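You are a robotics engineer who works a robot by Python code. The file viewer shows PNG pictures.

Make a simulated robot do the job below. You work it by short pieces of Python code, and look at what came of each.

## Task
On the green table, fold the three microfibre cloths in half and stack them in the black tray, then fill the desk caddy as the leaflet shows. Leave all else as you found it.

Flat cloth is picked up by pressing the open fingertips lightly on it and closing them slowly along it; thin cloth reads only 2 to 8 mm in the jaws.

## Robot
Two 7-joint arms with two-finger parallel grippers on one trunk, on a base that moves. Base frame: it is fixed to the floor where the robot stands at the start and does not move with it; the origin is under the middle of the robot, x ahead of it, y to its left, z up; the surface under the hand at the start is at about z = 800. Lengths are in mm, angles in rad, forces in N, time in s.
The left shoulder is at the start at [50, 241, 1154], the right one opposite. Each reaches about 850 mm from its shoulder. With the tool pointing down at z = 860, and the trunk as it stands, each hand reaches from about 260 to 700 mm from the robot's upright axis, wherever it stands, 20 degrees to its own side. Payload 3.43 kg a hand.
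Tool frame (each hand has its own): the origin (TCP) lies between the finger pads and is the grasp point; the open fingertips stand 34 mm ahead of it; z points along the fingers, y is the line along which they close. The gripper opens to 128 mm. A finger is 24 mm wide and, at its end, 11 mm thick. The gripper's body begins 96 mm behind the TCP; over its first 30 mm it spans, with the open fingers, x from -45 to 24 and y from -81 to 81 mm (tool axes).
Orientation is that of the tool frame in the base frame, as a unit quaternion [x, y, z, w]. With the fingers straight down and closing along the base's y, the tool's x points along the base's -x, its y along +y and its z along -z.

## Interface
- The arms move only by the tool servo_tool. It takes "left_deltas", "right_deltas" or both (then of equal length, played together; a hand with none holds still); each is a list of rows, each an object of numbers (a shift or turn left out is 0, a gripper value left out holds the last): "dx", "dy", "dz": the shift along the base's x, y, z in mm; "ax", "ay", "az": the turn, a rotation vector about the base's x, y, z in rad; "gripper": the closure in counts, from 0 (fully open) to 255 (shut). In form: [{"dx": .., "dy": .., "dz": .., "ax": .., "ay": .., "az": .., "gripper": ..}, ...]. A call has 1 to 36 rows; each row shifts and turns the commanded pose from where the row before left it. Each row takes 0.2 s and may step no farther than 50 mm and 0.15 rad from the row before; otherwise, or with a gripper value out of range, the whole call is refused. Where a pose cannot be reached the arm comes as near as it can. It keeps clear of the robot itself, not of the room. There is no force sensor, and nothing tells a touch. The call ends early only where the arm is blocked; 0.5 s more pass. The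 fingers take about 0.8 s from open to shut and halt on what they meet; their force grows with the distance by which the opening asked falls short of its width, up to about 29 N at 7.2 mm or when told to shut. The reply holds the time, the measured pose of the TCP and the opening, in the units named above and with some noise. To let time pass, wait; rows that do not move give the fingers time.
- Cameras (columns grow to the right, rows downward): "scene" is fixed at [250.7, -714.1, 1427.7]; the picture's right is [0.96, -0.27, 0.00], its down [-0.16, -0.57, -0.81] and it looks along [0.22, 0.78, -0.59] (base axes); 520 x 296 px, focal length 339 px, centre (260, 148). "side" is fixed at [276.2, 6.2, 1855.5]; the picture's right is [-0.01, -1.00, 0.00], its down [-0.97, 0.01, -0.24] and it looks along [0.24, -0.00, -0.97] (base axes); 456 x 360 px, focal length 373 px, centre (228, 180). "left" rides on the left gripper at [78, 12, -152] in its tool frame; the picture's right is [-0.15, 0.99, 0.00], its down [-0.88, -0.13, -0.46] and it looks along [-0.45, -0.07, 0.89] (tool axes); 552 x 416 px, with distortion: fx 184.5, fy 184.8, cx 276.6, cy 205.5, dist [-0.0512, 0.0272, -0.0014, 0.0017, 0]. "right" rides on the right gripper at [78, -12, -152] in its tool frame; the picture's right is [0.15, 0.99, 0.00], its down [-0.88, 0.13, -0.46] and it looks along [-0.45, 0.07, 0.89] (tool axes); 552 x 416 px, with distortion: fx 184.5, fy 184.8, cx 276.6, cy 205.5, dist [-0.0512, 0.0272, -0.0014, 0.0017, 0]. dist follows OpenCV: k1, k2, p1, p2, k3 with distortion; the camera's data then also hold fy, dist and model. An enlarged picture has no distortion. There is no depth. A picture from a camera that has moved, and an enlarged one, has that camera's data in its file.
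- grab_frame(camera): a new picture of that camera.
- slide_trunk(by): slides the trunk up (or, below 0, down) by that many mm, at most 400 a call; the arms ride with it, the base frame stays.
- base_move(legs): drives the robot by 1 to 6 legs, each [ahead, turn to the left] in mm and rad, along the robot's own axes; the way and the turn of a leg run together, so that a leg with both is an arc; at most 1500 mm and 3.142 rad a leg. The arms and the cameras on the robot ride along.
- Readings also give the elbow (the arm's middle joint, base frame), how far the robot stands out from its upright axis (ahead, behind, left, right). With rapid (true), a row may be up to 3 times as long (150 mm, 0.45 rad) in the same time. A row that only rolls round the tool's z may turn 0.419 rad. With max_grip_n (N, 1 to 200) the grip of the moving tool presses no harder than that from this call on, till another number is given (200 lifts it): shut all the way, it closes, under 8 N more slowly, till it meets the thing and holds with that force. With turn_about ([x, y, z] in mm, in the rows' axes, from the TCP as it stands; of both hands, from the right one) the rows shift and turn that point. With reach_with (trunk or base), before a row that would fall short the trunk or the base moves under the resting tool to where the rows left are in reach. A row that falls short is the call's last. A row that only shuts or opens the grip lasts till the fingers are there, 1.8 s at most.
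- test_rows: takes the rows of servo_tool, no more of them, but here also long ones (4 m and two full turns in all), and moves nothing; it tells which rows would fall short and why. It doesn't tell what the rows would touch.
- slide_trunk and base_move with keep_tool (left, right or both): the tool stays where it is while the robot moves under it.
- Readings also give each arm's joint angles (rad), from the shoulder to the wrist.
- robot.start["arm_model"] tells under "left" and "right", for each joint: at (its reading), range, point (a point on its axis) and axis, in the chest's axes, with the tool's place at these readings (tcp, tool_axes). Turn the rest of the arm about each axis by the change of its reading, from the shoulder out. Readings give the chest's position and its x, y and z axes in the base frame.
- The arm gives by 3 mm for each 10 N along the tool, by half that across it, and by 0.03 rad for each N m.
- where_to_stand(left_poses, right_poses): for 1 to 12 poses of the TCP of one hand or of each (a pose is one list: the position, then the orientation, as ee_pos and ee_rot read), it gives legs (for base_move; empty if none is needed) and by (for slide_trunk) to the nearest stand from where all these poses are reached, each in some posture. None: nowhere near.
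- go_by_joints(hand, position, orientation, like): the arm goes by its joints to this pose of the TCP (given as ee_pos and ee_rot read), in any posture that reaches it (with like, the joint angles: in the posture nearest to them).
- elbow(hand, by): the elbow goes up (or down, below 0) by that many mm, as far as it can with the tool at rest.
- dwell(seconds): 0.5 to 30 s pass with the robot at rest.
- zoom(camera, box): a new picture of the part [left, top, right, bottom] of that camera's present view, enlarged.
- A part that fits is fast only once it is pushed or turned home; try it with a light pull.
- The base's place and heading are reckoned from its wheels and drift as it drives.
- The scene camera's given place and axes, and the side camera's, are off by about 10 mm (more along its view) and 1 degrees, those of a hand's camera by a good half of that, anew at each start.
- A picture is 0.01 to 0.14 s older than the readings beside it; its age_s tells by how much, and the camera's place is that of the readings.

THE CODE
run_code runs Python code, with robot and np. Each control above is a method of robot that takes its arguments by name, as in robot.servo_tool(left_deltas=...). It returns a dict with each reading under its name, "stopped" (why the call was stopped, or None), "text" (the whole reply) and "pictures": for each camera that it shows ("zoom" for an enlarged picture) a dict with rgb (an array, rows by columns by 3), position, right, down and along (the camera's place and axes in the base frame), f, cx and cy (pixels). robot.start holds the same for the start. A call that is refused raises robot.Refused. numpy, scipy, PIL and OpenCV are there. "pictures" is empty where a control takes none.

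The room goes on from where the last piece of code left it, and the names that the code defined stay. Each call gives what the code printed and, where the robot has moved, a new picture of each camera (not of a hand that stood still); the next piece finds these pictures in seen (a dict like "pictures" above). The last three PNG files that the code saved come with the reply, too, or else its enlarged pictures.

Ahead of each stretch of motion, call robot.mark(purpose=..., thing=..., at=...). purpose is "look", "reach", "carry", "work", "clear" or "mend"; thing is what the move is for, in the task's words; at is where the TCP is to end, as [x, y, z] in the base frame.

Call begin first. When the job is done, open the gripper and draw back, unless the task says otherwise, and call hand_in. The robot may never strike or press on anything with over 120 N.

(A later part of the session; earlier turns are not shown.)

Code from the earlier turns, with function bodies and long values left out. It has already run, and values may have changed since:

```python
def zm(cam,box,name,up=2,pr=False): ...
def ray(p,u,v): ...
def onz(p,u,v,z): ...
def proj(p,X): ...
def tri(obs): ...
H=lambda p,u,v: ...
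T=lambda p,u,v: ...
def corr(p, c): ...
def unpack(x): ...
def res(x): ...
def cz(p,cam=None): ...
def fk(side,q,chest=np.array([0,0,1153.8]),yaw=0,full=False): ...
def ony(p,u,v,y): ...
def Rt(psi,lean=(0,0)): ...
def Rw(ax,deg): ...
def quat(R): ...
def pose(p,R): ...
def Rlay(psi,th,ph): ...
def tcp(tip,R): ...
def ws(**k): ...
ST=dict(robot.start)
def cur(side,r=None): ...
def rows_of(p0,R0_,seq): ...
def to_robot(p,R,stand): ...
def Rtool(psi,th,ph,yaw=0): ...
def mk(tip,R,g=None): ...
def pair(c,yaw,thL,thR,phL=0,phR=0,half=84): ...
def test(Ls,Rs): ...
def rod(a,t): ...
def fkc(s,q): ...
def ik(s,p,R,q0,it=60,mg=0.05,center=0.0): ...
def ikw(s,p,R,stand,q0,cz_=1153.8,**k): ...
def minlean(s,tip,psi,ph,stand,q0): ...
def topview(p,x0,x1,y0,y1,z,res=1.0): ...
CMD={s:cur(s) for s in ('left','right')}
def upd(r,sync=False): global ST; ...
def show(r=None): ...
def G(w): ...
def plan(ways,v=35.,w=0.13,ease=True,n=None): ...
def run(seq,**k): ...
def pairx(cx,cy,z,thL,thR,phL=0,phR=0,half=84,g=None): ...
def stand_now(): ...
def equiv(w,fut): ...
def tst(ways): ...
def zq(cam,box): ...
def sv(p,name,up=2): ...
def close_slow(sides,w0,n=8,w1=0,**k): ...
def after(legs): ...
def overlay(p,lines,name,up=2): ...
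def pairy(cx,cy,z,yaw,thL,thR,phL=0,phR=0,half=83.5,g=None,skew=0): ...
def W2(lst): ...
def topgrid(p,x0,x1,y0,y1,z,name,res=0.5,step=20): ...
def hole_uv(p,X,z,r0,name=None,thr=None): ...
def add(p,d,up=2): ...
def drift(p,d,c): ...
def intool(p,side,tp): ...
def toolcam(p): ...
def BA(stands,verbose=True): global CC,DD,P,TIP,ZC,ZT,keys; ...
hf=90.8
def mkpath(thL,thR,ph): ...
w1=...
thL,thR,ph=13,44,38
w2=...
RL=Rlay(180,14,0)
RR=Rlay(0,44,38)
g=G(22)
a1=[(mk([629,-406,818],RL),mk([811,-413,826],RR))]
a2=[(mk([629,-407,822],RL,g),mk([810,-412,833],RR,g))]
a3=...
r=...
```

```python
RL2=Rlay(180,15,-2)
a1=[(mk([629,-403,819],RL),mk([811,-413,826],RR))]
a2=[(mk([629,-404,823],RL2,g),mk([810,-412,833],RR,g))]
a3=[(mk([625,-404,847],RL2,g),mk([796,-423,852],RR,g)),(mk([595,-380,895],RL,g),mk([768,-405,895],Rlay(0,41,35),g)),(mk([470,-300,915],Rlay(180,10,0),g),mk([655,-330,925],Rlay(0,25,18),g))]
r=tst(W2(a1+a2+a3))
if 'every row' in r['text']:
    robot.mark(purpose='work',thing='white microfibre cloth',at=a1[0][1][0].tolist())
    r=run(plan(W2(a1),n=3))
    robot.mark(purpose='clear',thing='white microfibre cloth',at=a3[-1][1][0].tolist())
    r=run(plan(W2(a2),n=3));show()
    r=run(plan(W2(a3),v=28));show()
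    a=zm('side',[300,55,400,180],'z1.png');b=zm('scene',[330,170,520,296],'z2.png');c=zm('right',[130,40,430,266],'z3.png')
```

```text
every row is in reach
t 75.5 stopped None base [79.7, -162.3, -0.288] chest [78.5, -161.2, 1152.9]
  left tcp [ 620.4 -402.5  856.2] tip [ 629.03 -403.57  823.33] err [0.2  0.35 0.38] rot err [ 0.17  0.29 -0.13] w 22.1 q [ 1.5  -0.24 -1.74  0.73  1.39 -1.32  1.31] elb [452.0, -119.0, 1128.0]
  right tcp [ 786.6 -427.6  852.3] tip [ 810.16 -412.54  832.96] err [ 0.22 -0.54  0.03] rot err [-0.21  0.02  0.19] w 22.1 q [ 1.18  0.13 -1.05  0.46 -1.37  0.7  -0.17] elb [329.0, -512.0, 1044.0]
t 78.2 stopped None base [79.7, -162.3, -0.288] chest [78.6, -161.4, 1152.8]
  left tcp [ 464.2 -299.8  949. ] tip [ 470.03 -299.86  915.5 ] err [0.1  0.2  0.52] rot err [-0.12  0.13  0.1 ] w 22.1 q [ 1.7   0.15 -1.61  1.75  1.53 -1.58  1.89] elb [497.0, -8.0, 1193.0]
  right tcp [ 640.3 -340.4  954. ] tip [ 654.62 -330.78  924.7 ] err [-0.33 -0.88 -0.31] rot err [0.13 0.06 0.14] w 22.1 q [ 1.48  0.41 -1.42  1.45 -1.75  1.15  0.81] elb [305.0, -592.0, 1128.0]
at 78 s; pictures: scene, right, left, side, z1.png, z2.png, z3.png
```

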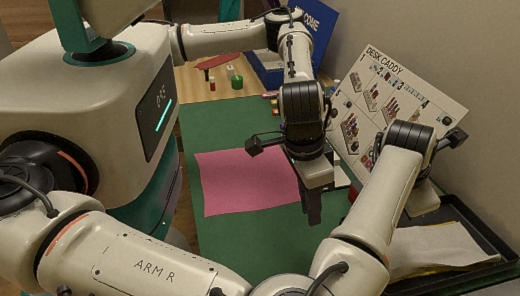

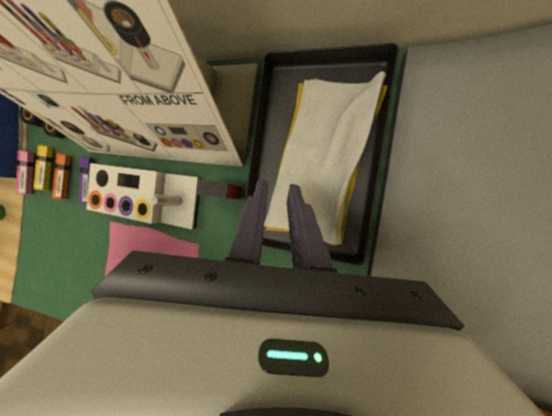

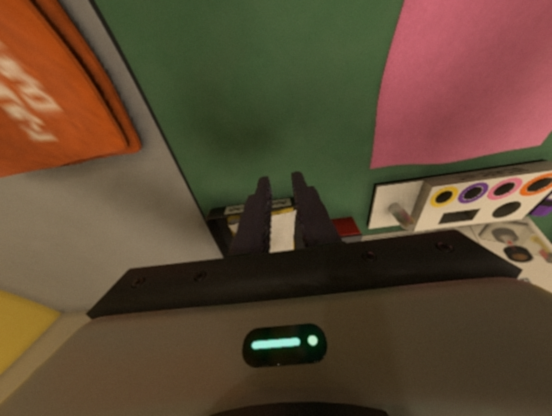

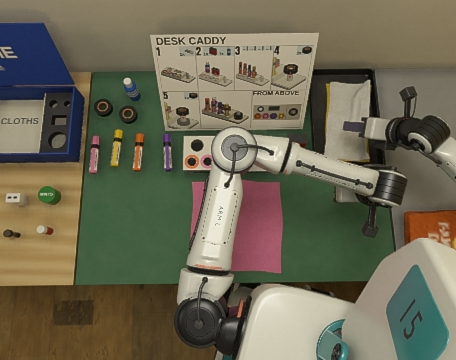

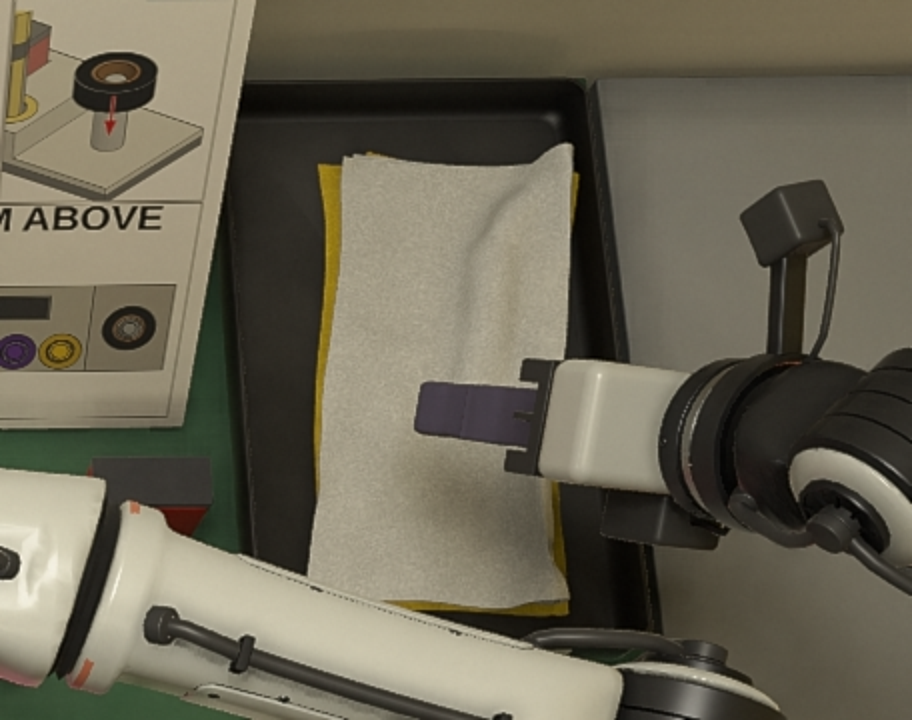

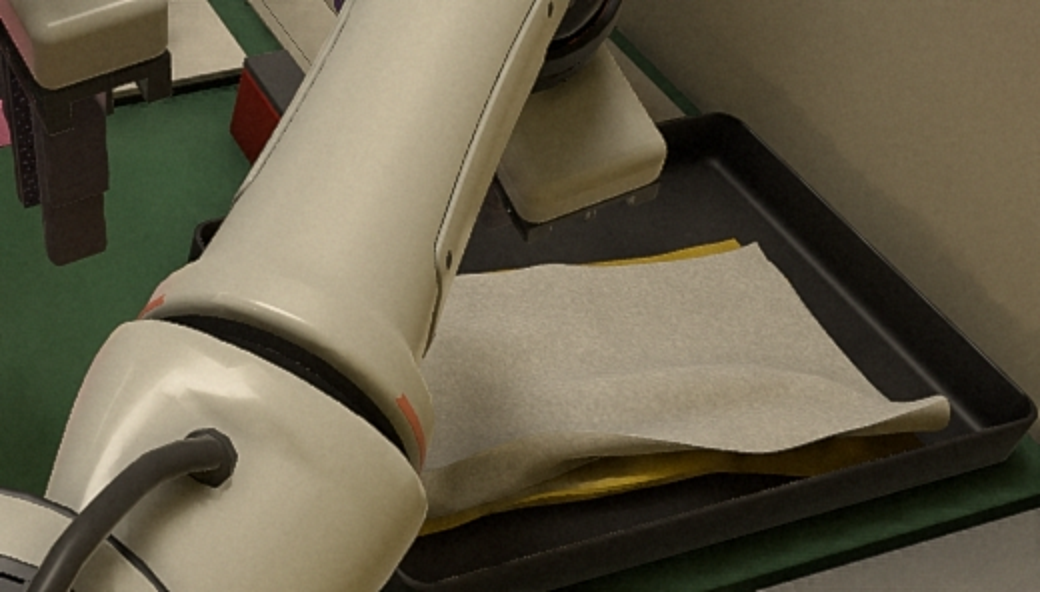

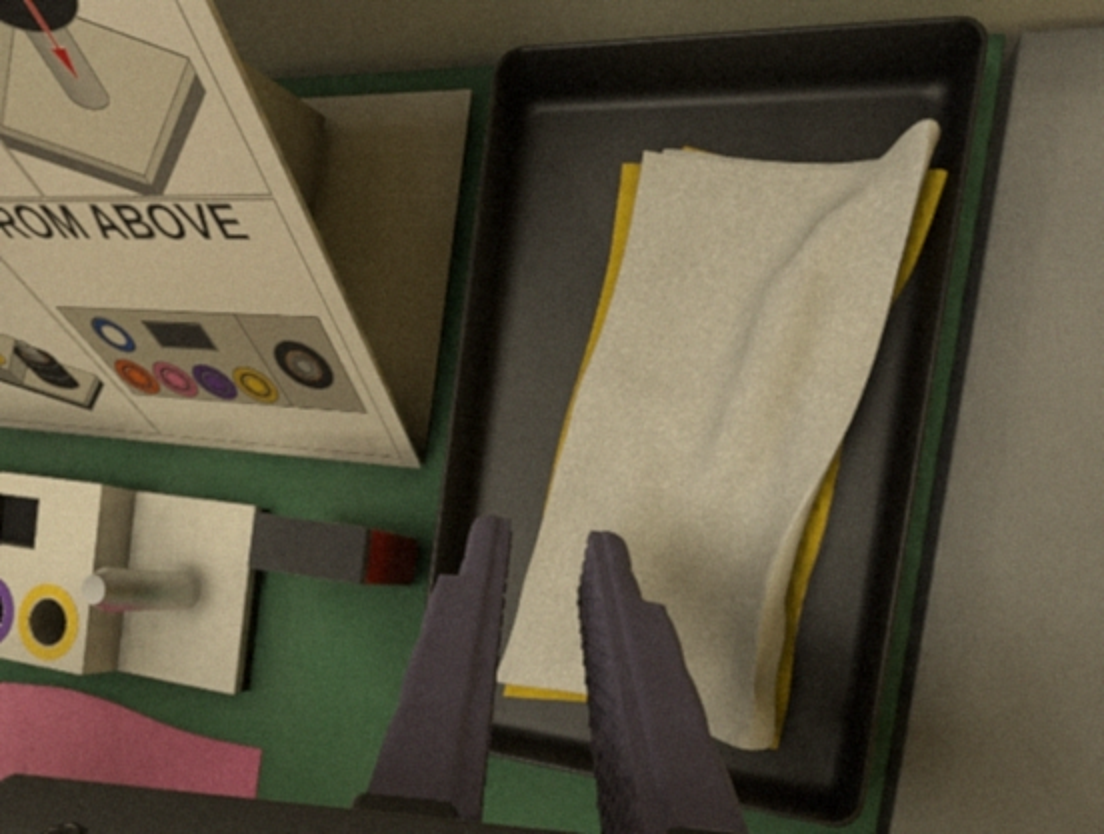

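```python
topgrid(cz(a,'side'),550,900,-470,-230,808,'z1.png')
for hd in (12,16,20):
    fut=(78.5,-161.3,hd)
    RL=Rlay(180,5,0);RR=Rlay(0,13,0)
    ch=[(mk([390,-30,880],Rlay(180,7,0)),mk([570,-25,890],Rlay(0,18,6))),(mk([321,-12,815],RL),mk([502,-18,815],RR)),(mk([321,-12,801],RL),mk([502,-18,801],RR)),(mk([335,-12,905],RL),mk([516,-18,905],RR)),(mk([350,-30,965],RL),mk([531,-36,965],RR))]
    print(hd);r=tst(W2([(equiv(l,fut),equiv(r_,fut)) for l,r_ in ch]))
```

```text
12
every row is in reach
16
every row is in reach
20
every row is in reach
at 78 s; pictures: scene, side, z1.png
```

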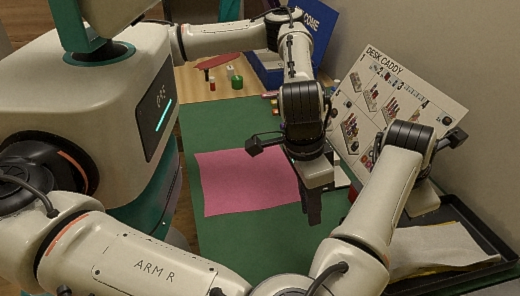

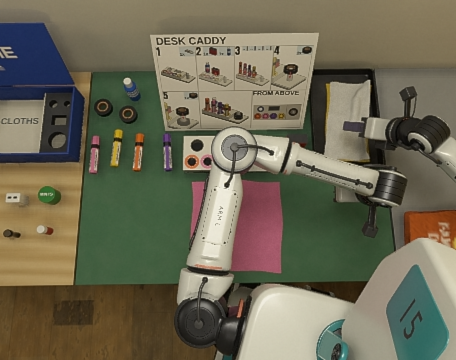

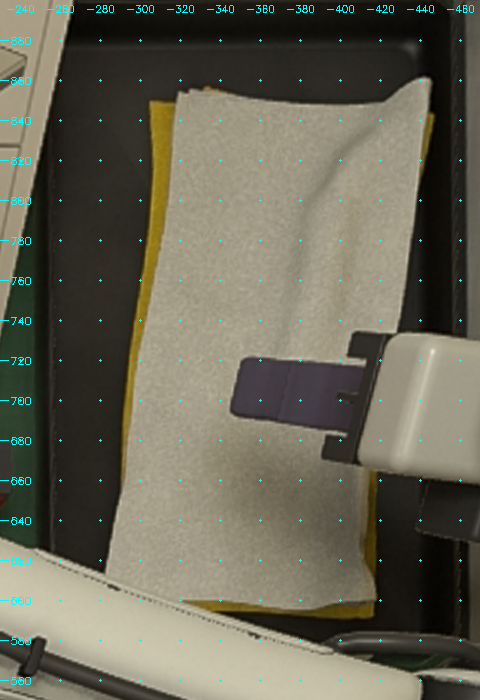

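```python
RL=Rlay(180,5,0);RR=Rlay(0,13,0);g=G(52)
robot.mark(purpose='reach',thing='pink microfibre cloth',at=tcp([502,-18,802],RR).tolist())
h=ST['robot x, y, heading'][2]
r=upd(robot.base_move(legs=[[0,float(np.radians(12)-h)]]),True);show()
R7=zq('right',[130,40,430,266]);L7=zq('left',[100,20,460,290])
ch=[(mk([380,-35,875],Rlay(180,6,0),g),mk([560,-25,885],Rlay(0,17,5),g)),(mk([321,-12,814],RL,g),mk([502,-18,815],RR,g))]
r=tst(W2(ch))
if 'every row' in r['text']:
    r=run(plan(W2(ch),v=30));show()
    b=zm('left',[130,100,430,326],'z2.png');c=zm('right',[130,100,430,326],'z3.png')
```

```text
t 80.1 stopped None base [76.5, -160.2, 0.209] chest [78.6, -161.5, 1152.8]
  left tcp [483.6 -98.3 948.7] tip [488.71 -95.59 915.2 ] err [0. 0. 0.] rot err [0. 0. 0.] w 22.1 q [ 1.7   0.14 -1.61  1.74  1.53 -1.58  1.89] elb [372.0, 174.0, 1192.0]
  right tcp [657.9 -48.7 953.9] tip [665.9  -33.38 924.62] err [0. 0. 0.] rot err [0. 0. 0.] w 22.1 q [ 1.48  0.41 -1.42  1.45 -1.75  1.15  0.81] elb [484.0, -430.0, 1128.0]
every row is in reach
t 82.4 stopped None base [76.5, -160.1, 0.211] chest [78.6, -161.3, 1152.4]
  left tcp [318.  -11.5 848. ] tip [320.99 -11.44 814.13] err [-0.04  0.5   0.13] rot err [ 0.12 -0.04 -0.11] w 52.1 q [ 1.51  0.55 -1.82  2.43  1.23 -1.45  1.7 ] elb [314.0, 285.0, 1130.0]
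  right tcp [494.  -17.8 847.9] tip [501.63 -17.94 814.77] err [-0.35  0.2  -0.23] rot err [-0.21  0.03 -0.14] w 52.1 q [ 1.43  0.04 -1.65  1.57 -1.94  1.53  1.77] elb [476.0, -314.0, 1106.0]
at 82 s; pictures: scene, right, left, side, z2.png, z3.png
```

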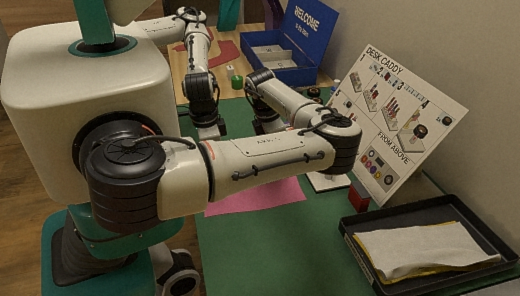

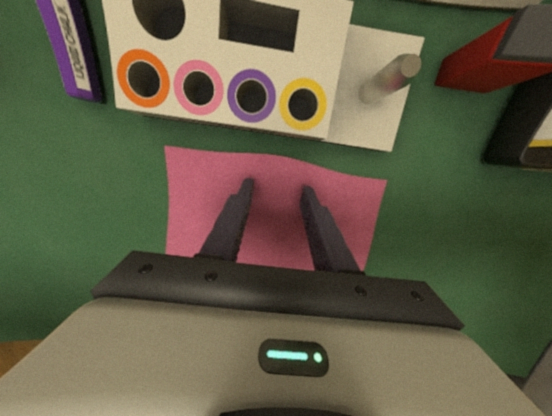

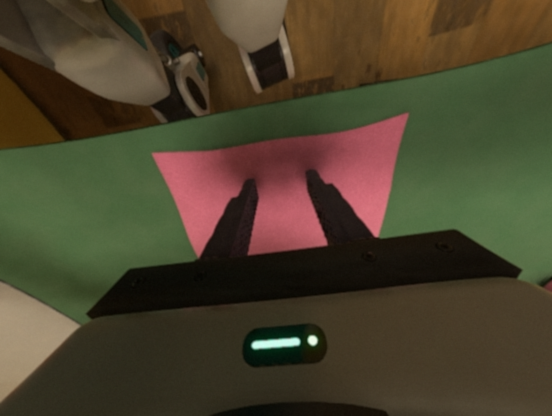

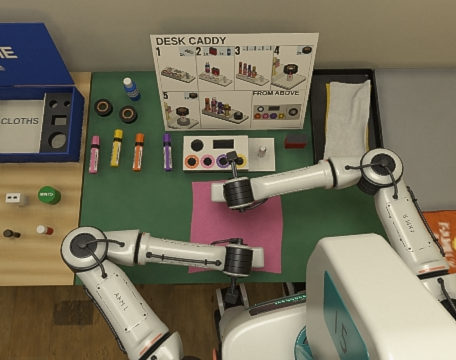

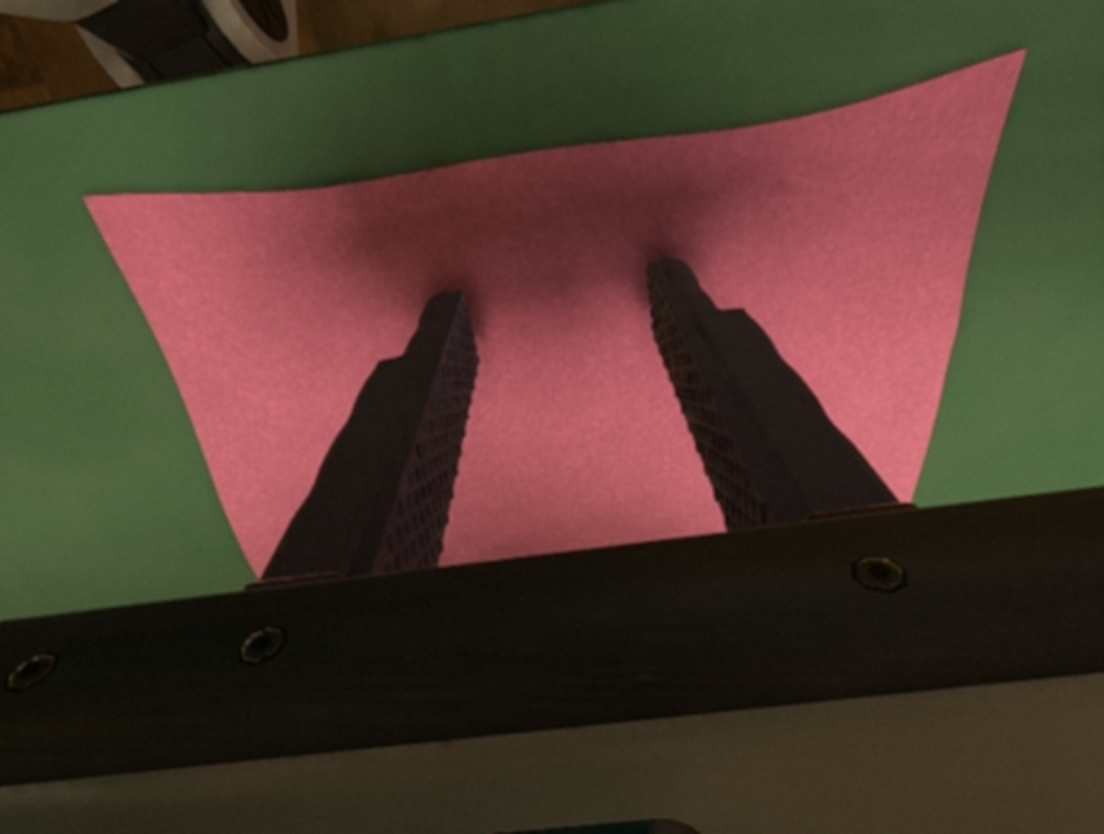

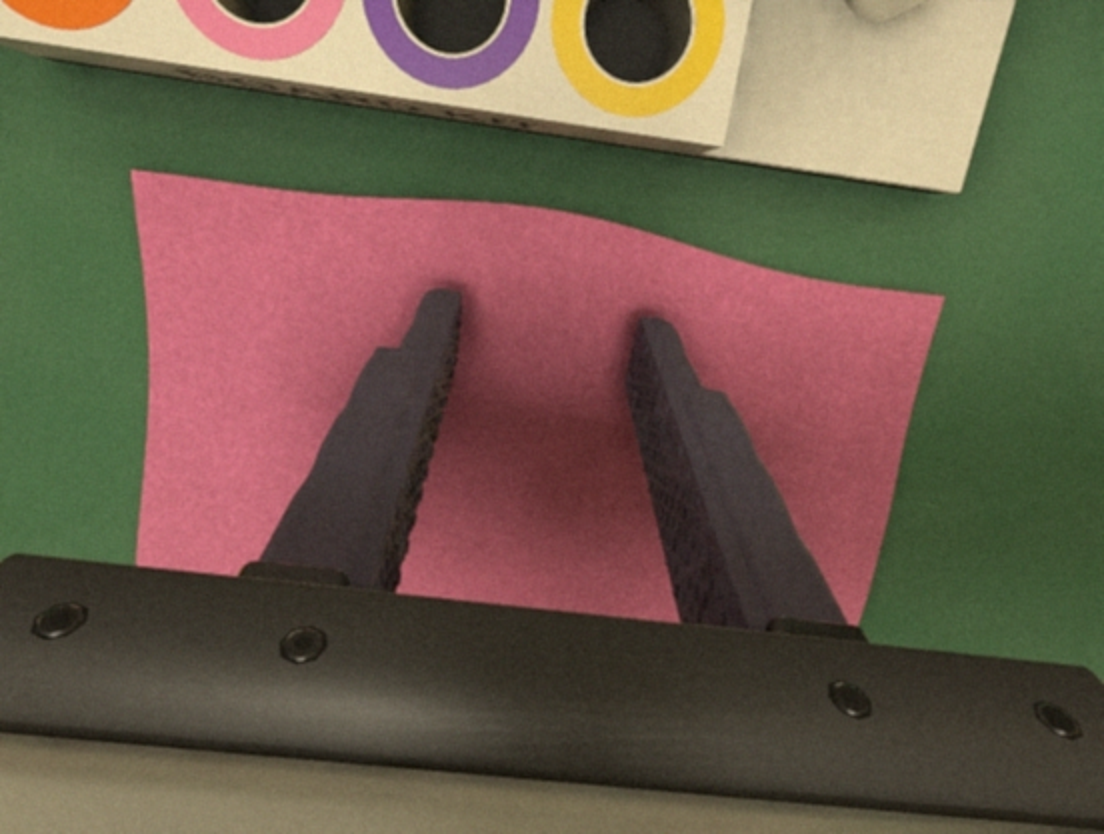

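```python
b['cam']='left';c['cam']='right';L8,R8=b,c
R8a=zq('right',[95,0,335,160]);R8b=zq('right',[300,0,552,170]);S4=zq('side',[300,55,400,180]);C5=zq('scene',[330,170,520,296])
robot.mark(purpose='reach',thing='pink microfibre cloth',at=tcp([502,-17.5,802],RR).tolist())
r=run(plan({'left':[mk([321,-12,800.4],RL)],'right':[mk([502,-17.5,801.8],RR)]},n=4));show()
eL=cur('left')[0][2]-CMD['left'][0][2];eR=cur('right')[0][2]-CMD['right'][0][2]
if min(eL,eR)>0.9:
    robot.mark(purpose='work',thing='pink microfibre cloth',at=CMD['right'][0].tolist())
    ws_=[46,40,34,28,22,16,10,4,0,0,0,0];dz=[.02,.04,.06,.08,.1,.12,.14,.16,.2,.6,1.0,1.4]
    r=run({s:[(CMD[s][0]+[0,0,d],CMD[s][1],G(w)) for w,d in zip(ws_,dz)] for s in ('left','right')});show()
b=zm('left',[180,100,380,250],'z2.png');c=zm('right',[180,100,380,250],'z3.png')
```

```text
t 83.5 stopped None base [76.5, -160.1, 0.211] chest [78.1, -161.5, 1152.7]
  left tcp [317.9 -11.5 836.2] tip [320.96 -11.44 802.34] err [-0.14  0.5   1.93] rot err [ 0.12 -0.16 -0.11] w 52.0 q [ 1.48  0.55 -1.84  2.42  1.19 -1.43  1.7 ] elb [314.0, 284.0, 1122.0]
  right tcp [494.  -17.1 836.8] tip [501.63 -17.11 803.67] err [-0.35  0.4   1.87] rot err [ 0.01  0.03 -0.11] w 52.1 q [ 1.41  0.03 -1.67  1.56 -1.96  1.51  1.77] elb [475.0, -314.0, 1100.0]
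t 88.2 stopped None base [76.5, -160.1, 0.211] chest [78.3, -161.3, 1152.4]
  left tcp [317.7 -11.  836.2] tip [320.76 -10.99 802.34] err [-0.34  1.    0.53] rot err [-0.01 -0.16  0.23] w 2.1 q [ 1.48  0.55 -1.84  2.42  1.19 -1.44  1.71] elb [313.0, 285.0, 1121.0]
  right tcp [493.7 -16.6 836.9] tip [501.41 -16.46 803.78] err [-0.65  0.9   0.57] rot err [ 0.23 -0.1   0.03] w 7.7 q [ 1.41  0.04 -1.67  1.56 -1.96  1.51  1.77] elb [475.0, -314.0, 1100.0]
at 88 s; pictures: scene, right, left, side, z2.png, z3.png
```

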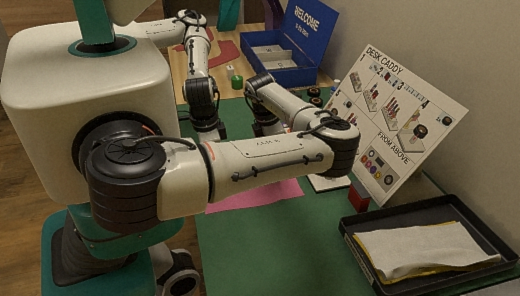

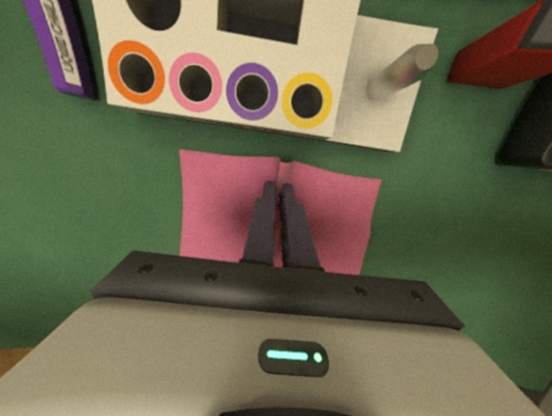

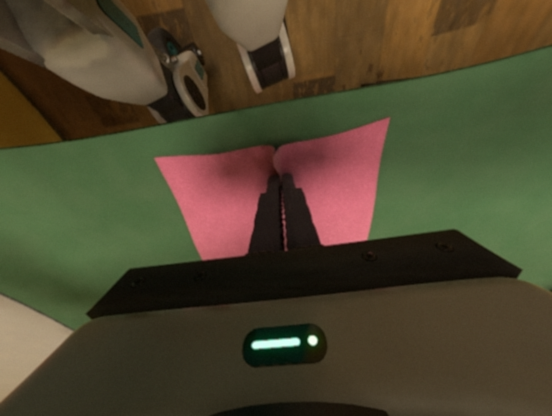

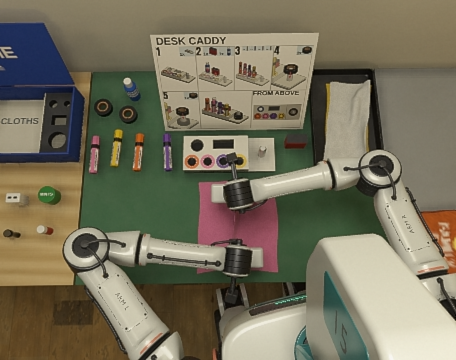

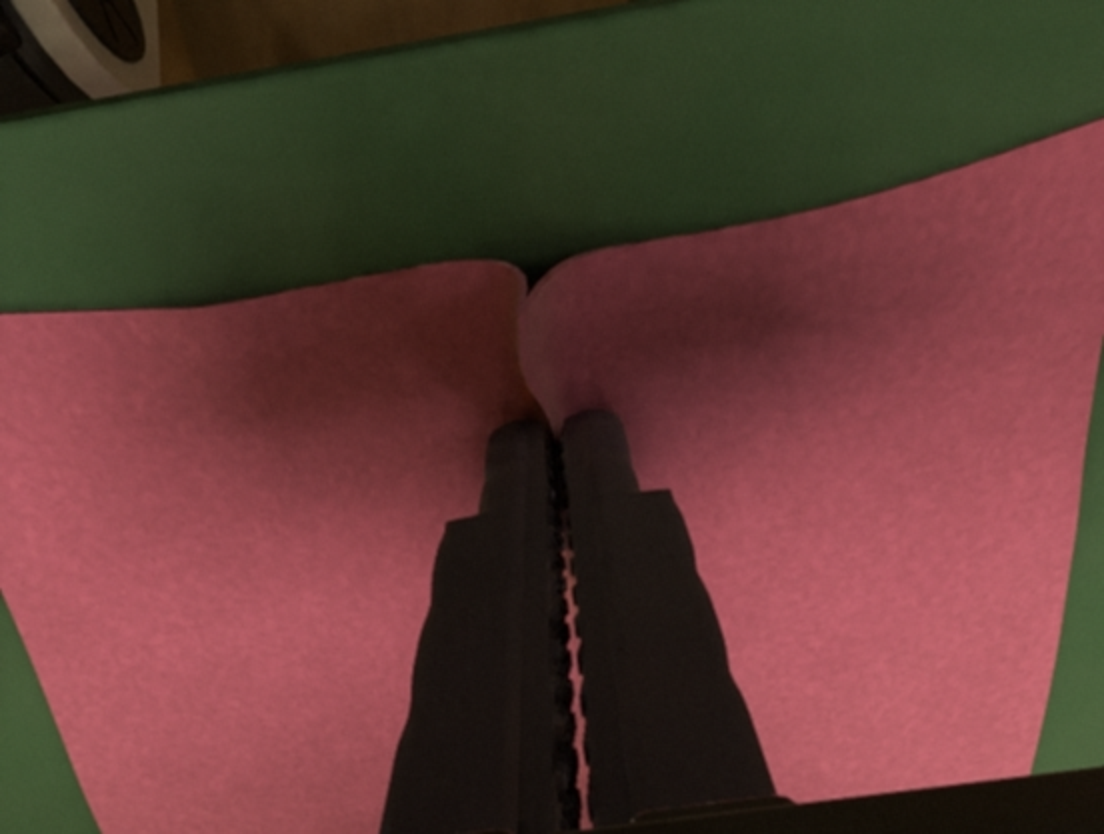

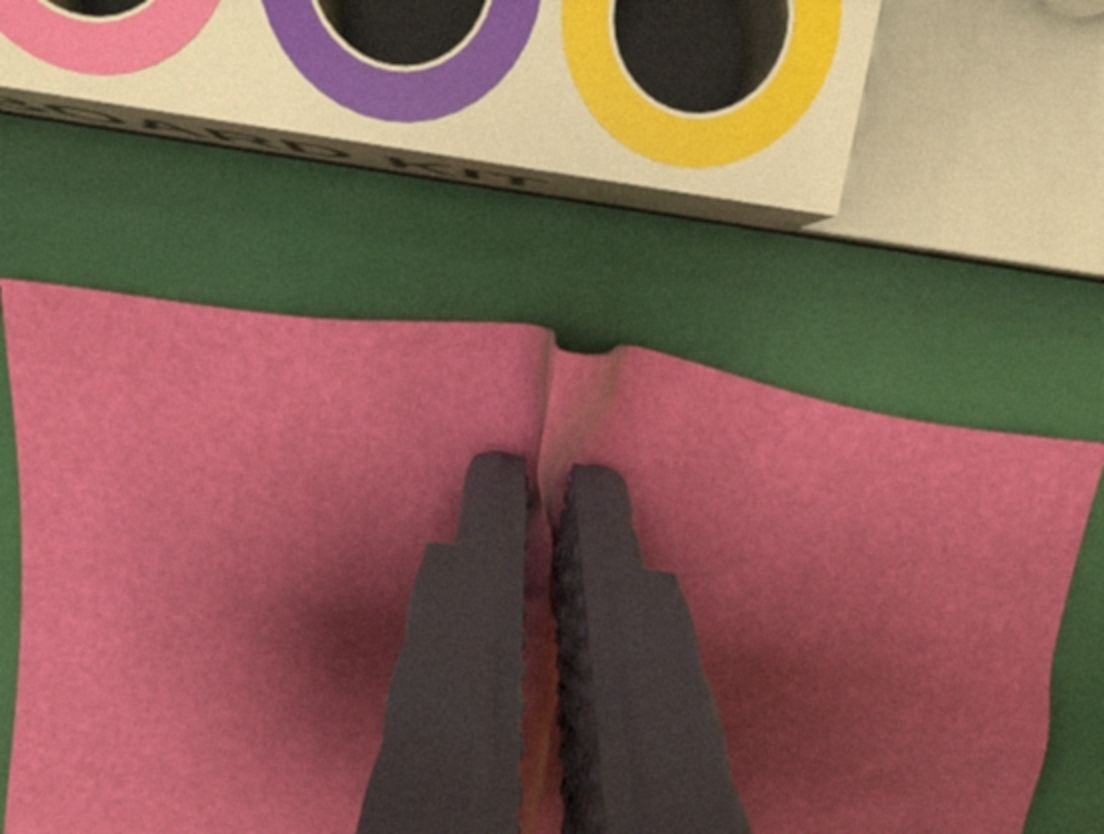

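```python
lp=cz(seen['left'],'left');rp=cz(seen['right'],'right')
print('near',onz(lp,154.5,157.5,801),onz(lp,390,117,801),'far',onz(rp,179.5,150,801),onz(rp,380.5,179,801))
print('before near',onz(*H(cz(L8),84,197),801),onz(*H(cz(L8),1026,48),801),'far',onz(*H(cz(R8),132,170),801),onz(*H(cz(R8),944,297),801))
robot.mark(purpose='work',thing='pink microfibre cloth',at=tcp([540,-36,965],RR).tolist())
r=run(plan({'left':[mk([321,-12,802.6],RL,255)],'right':[mk([502,-17.5,804.3],RR,255)]},n=2));show()
if ST['right_width']<4.5:
    Ls=[mk([323,-12,840],RL),mk([333,-12,905],RL),mk([360,-25,968],Rlay(180,6,0))]
    Rs=[mk([504,-17.5,841],RR),mk([514,-17.5,906],RR),mk([541,-30,968],Rlay(0,16,3))]
    r=run(plan({'left':Ls,'right':Rs},v=20));show()
a=zm('scene',[180,90,380,230],'z1.png');b=zm('left',[180,90,380,240],'z2.png');c=zm('right',[180,90,380,240],'z3.png')
```

```text
near [ 271.92 -130.05  801.  ] [270.4   95.27 801.  ] far [532.72  93.48 801.  ] [ 533.51 -127.7   801.  ]
before near [ 269.15 -139.1   801.  ] [271.92 119.39 801.  ] far [535.13 112.95 801.  ] [ 532.69 -145.42  801.  ]
t 88.9 stopped None base [76.5, -160.1, 0.211] chest [78.5, -161.3, 1152.4]
  left tcp [317.6 -11.8 836.5] tip [320.66 -11.93 802.64] err [-0.44  0.2   0.03] rot err [-0.24 -0.16  0.22] w 2.1 q [ 1.48  0.55 -1.84  2.42  1.19 -1.43  1.71] elb [313.0, 285.0, 1121.0]
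  right tcp [493.9 -16.8 837.5] tip [501.61 -16.66 804.38] err [-0.45  0.7   0.07] rot err [ 0.23 -0.1   0.03] w 7.5 q [ 1.41  0.04 -1.67  1.56 -1.96  1.51  1.77] elb [475.0, -314.0, 1100.0]
at 89 s; pictures: scene, side, z1.png, z2.png, z3.png
```

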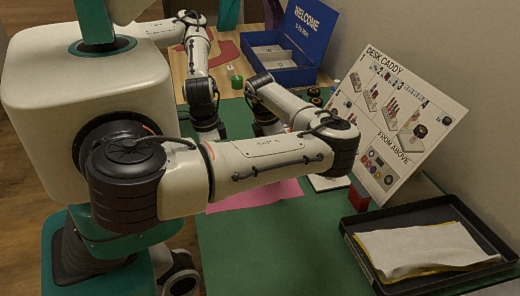

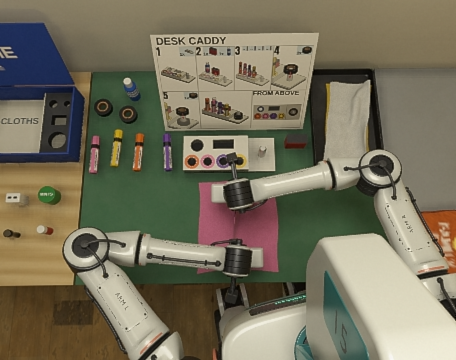

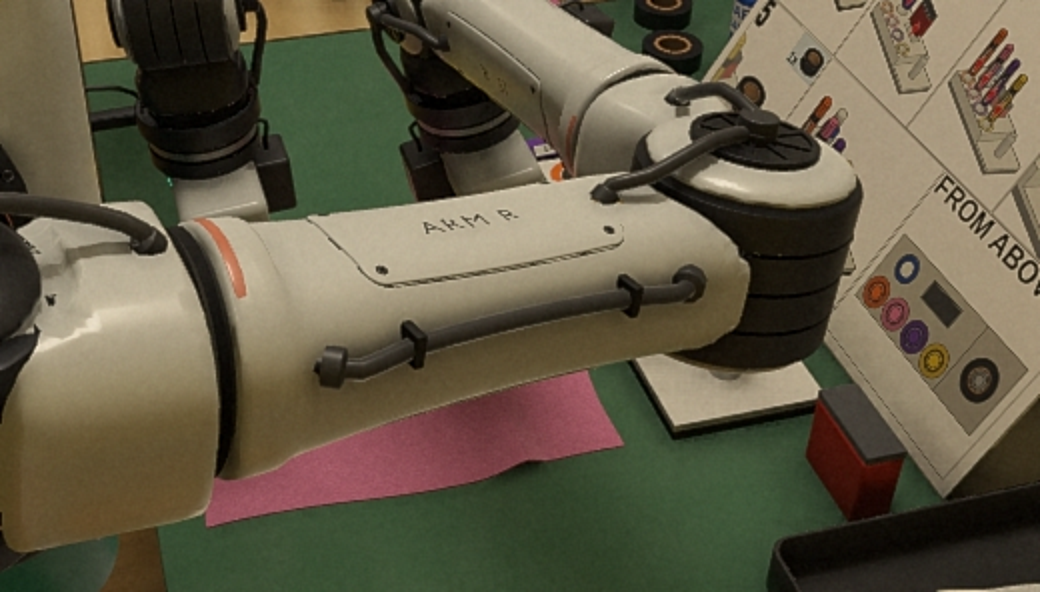

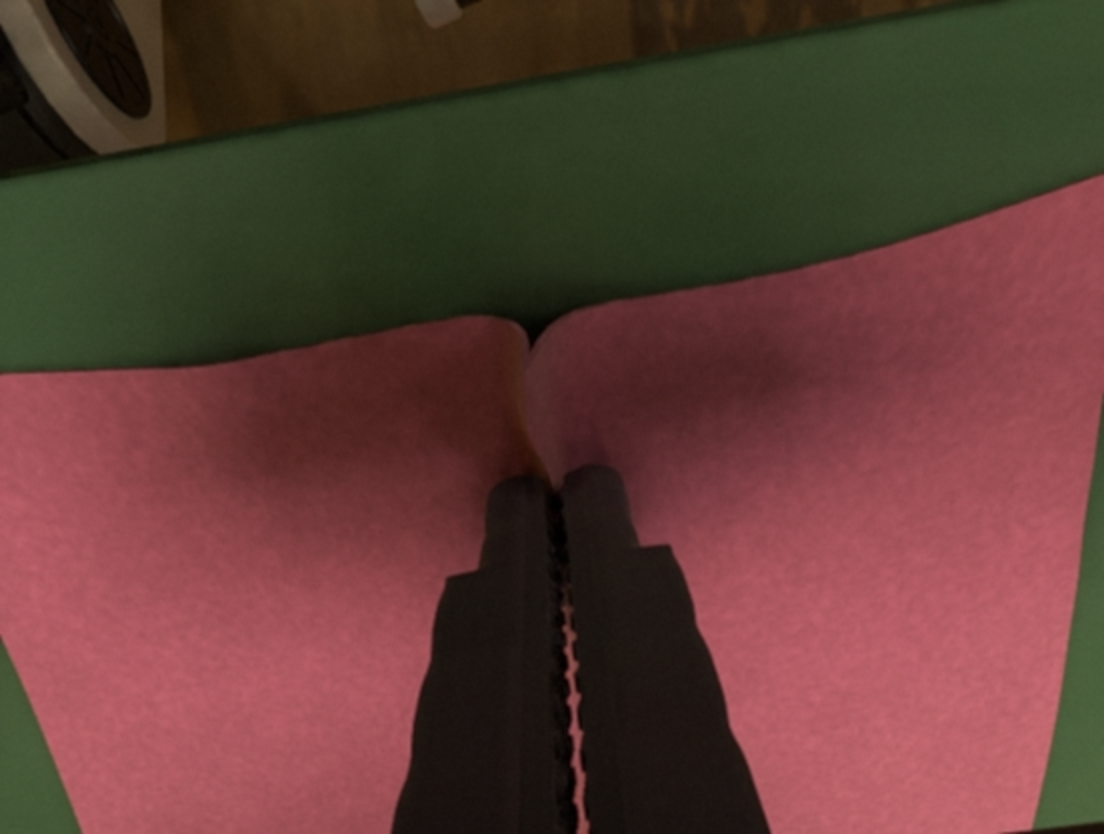

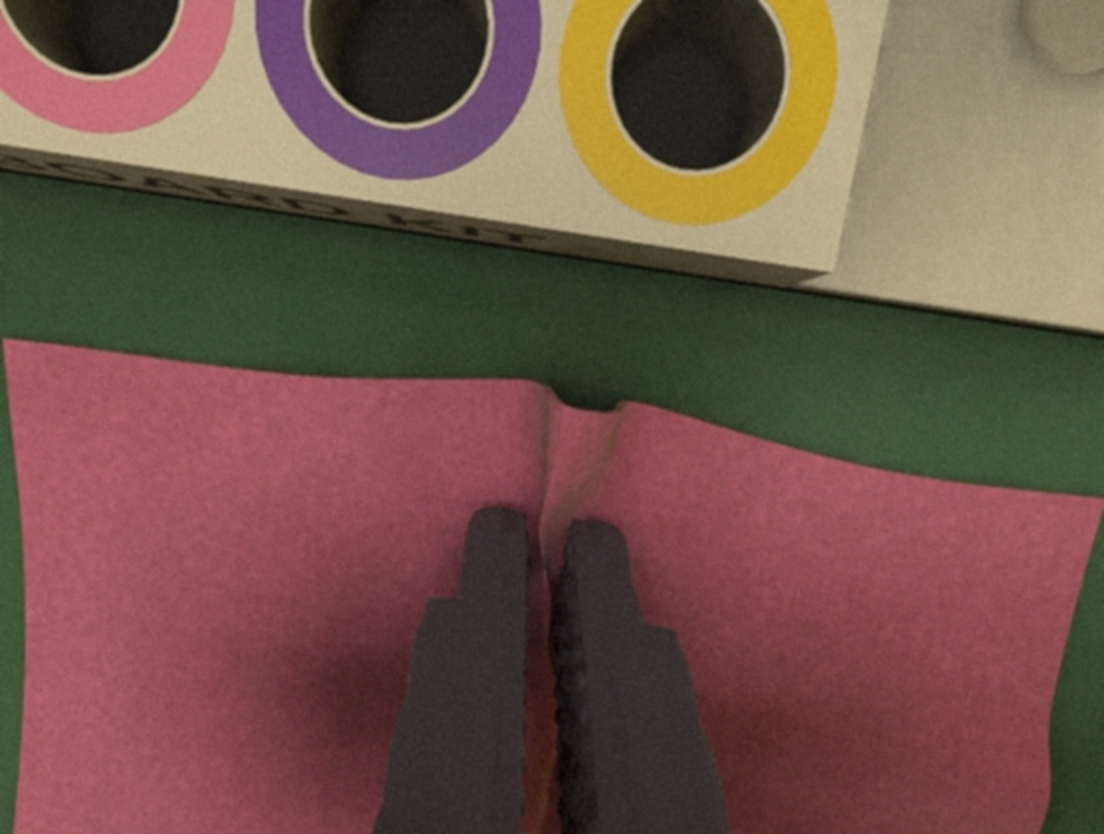

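```python
robot.mark(purpose='work',thing='pink microfibre cloth',at=tcp([541,-30,968],RR).tolist())
r=run(plan({'left':[mk([322,-12,830],RL,255)],'right':[mk([503,-17.5,831],RR,255)]},n=5));show()
a=zm('scene',[180,90,380,230],'z1.png');b=zm('left',[180,90,380,240],'z2.png');c=zm('right',[180,90,380,240],'z3.png')
```

```text
t 90.6 stopped None base [76.5, -160.1, 0.211] chest [78.6, -161.4, 1152.5]
  left tcp [318.8 -11.6 863.7] tip [321.86 -11.73 829.84] err [-0.24  0.4  -0.17] rot err [-0.24 -0.16  0.22] w 2.1 q [ 1.53  0.56 -1.77  2.44  1.29 -1.46  1.7 ] elb [312.0, 287.0, 1137.0]
  right tcp [495.1 -17.3 863.9] tip [502.81 -17.16 830.78] err [-0.25  0.2  -0.23] rot err [ 0.23 -0.1   0.03] w 2.6 q [ 1.45  0.04 -1.63  1.58 -1.92  1.55  1.77] elb [478.0, -316.0, 1114.0]
at 91 s; pictures: scene, right, left, side, z1.png, z2.png, z3.png
```

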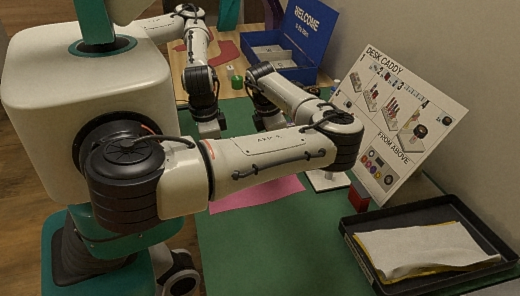

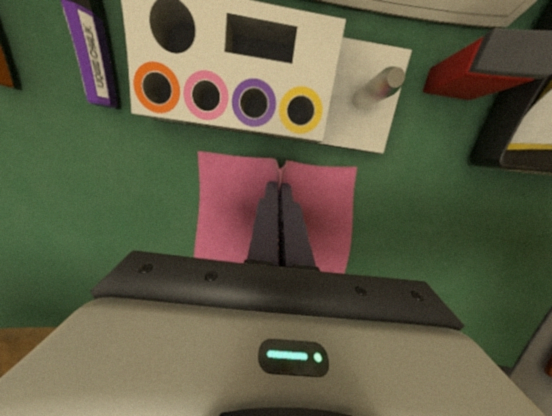

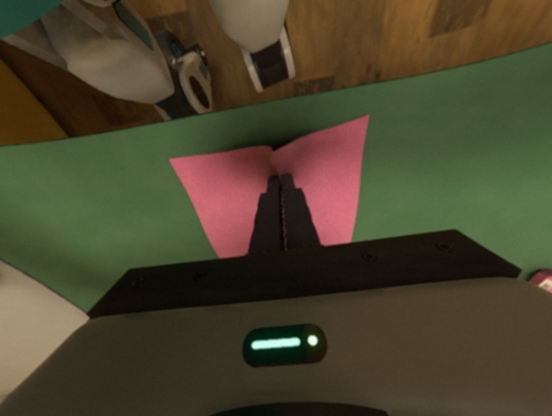

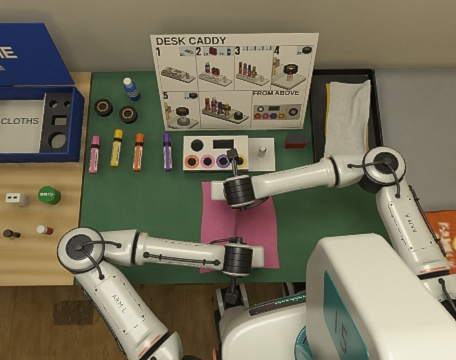

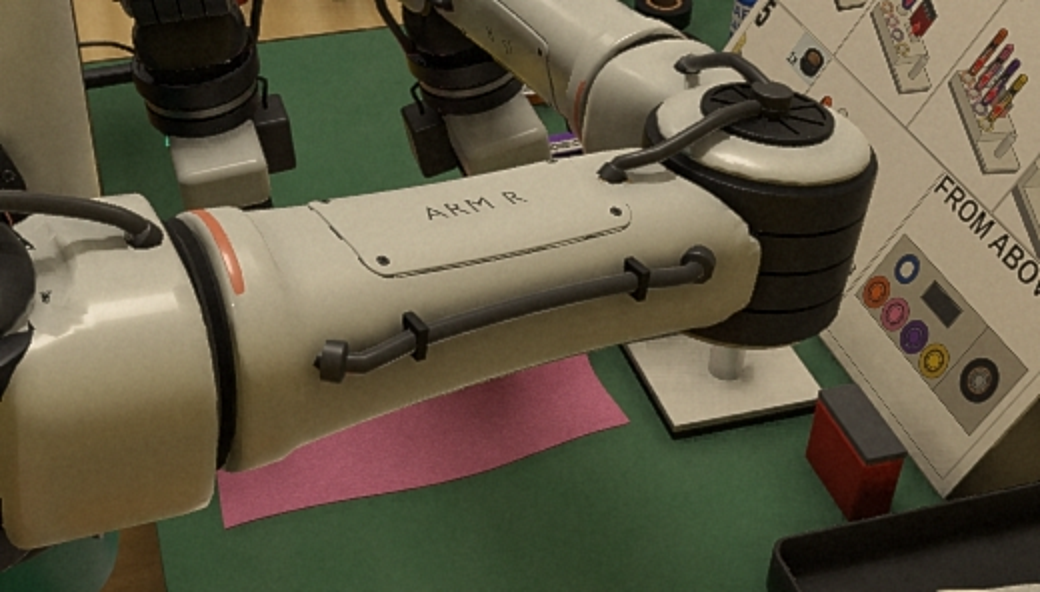

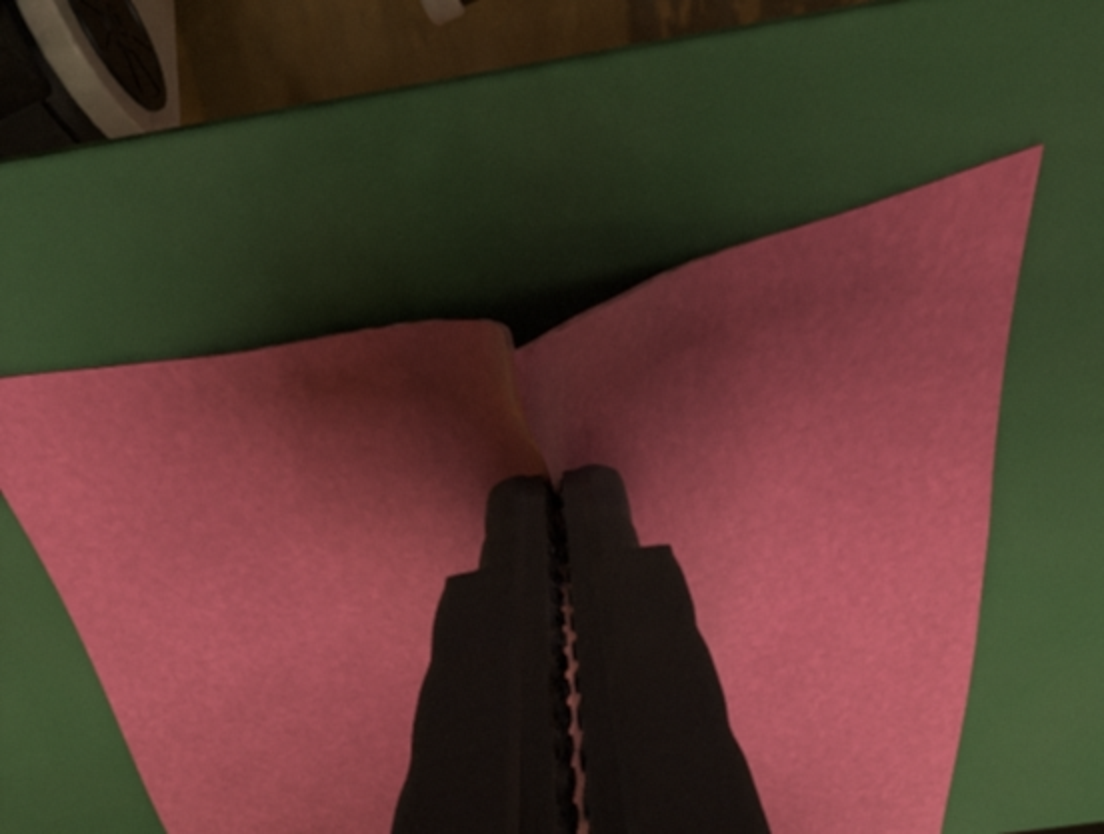

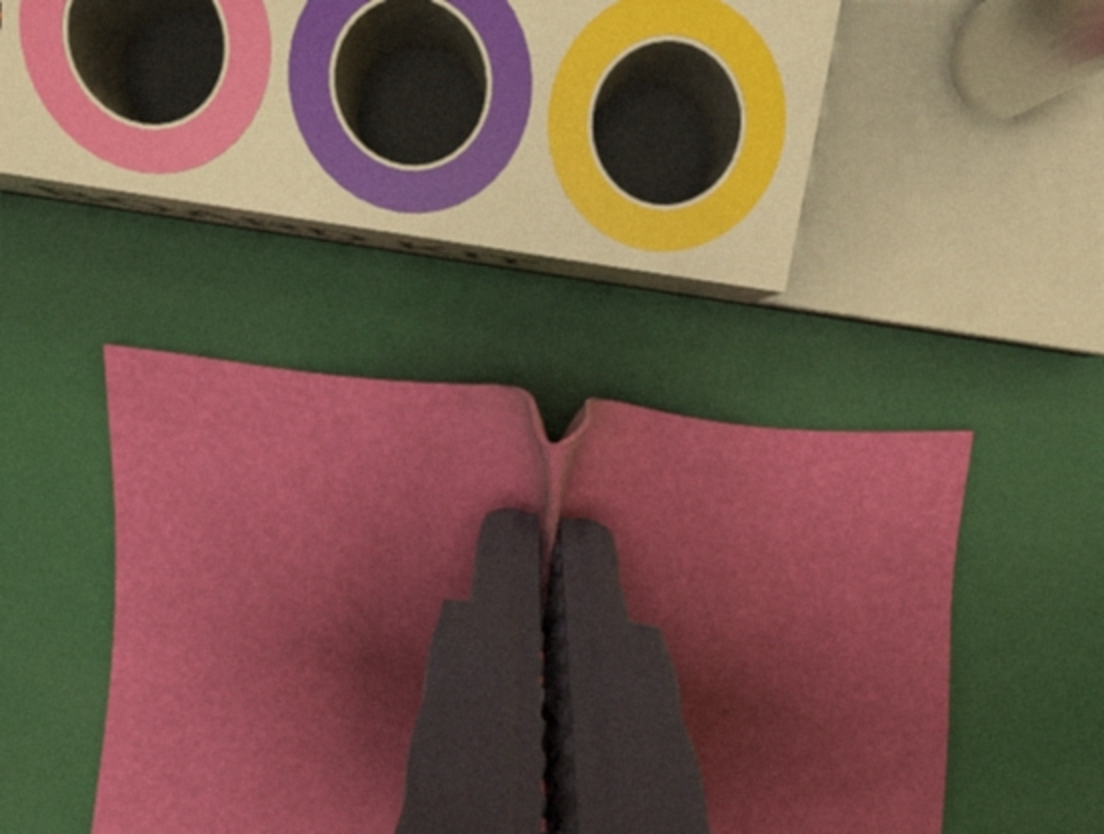

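```python
ch=[(mk([333,-12,905],RL),mk([514,-17.5,906],RR)),(mk([350,-28,972],RL),mk([531,-33,972],Rlay(0,16,3)))]
r=tst(W2(ch))
if 'every row' in r['text']:
    robot.mark(purpose='work',thing='pink microfibre cloth',at=ch[-1][1][0].tolist())
    r=run(plan(W2(ch),v=20));show()
    R9=zq('right',[100,0,440,250])
    if 1.5<ST['left_width']<5 and 1.5<ST['right_width']<5:
        robot.mark(purpose='carry',thing='pink microfibre cloth',at=[787,-425,848])
        h=ST['robot x, y, heading'][2]
        r=upd(robot.base_move(legs=[[0,float(np.radians(-17.3)-h)]]),True);show()
    a=zm('scene',[180,130,420,296],'z1.png');b=zm('left',[180,90,380,240],'z2.png');c=zm('right',[180,90,380,240],'z3.png')
```

```text
every row is in reach
t 93.1 stopped None base [76.5, -160.1, 0.211] chest [78.6, -161.3, 1151.5]
  left tcp [ 346.4  -27.5 1005.7] tip [349.39 -27.63 971.83] err [-0.64  0.5  -0.17] rot err [-0.24 -0.04  0.22] w 2.1 q [ 1.81  0.51 -1.44  2.3   1.81 -1.61  1.59] elb [314.0, 273.0, 1222.0]
  right tcp [ 521.3  -34.3 1004.5] tip [530.53 -32.57 971.82] err [-0.33  0.41 -0.14] rot err [-0.02  0.24  0.19] w 2.6 q [ 1.67  0.13 -1.42  1.63 -1.75  1.71  1.69] elb [484.0, -342.0, 1183.0]
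t 95.7 stopped None base [77.2, -160.4, -0.305] chest [78.7, -161.2, 1151.5]
  left tcp [ 377.9 -176.8 1005.5] tip [ 380.68 -178.24  971.64] err [0. 0. 0.] rot err [0. 0. 0.] w 2.1 q [ 1.82  0.5  -1.44  2.29  1.8  -1.61  1.59] elb [497.0, 100.0, 1223.0]
  right tcp [ 526.9 -267.3 1004. ] tip [ 535.92 -270.31  971.36] err [0. 0. 0.] rot err [0. 0. 0.] w 2.6 q [ 1.66  0.13 -1.42  1.63 -1.75  1.71  1.69] elb [343.0, -518.0, 1183.0]
at 98 s; pictures: scene, right, left, side, z1.png, z2.png, z3.png
```

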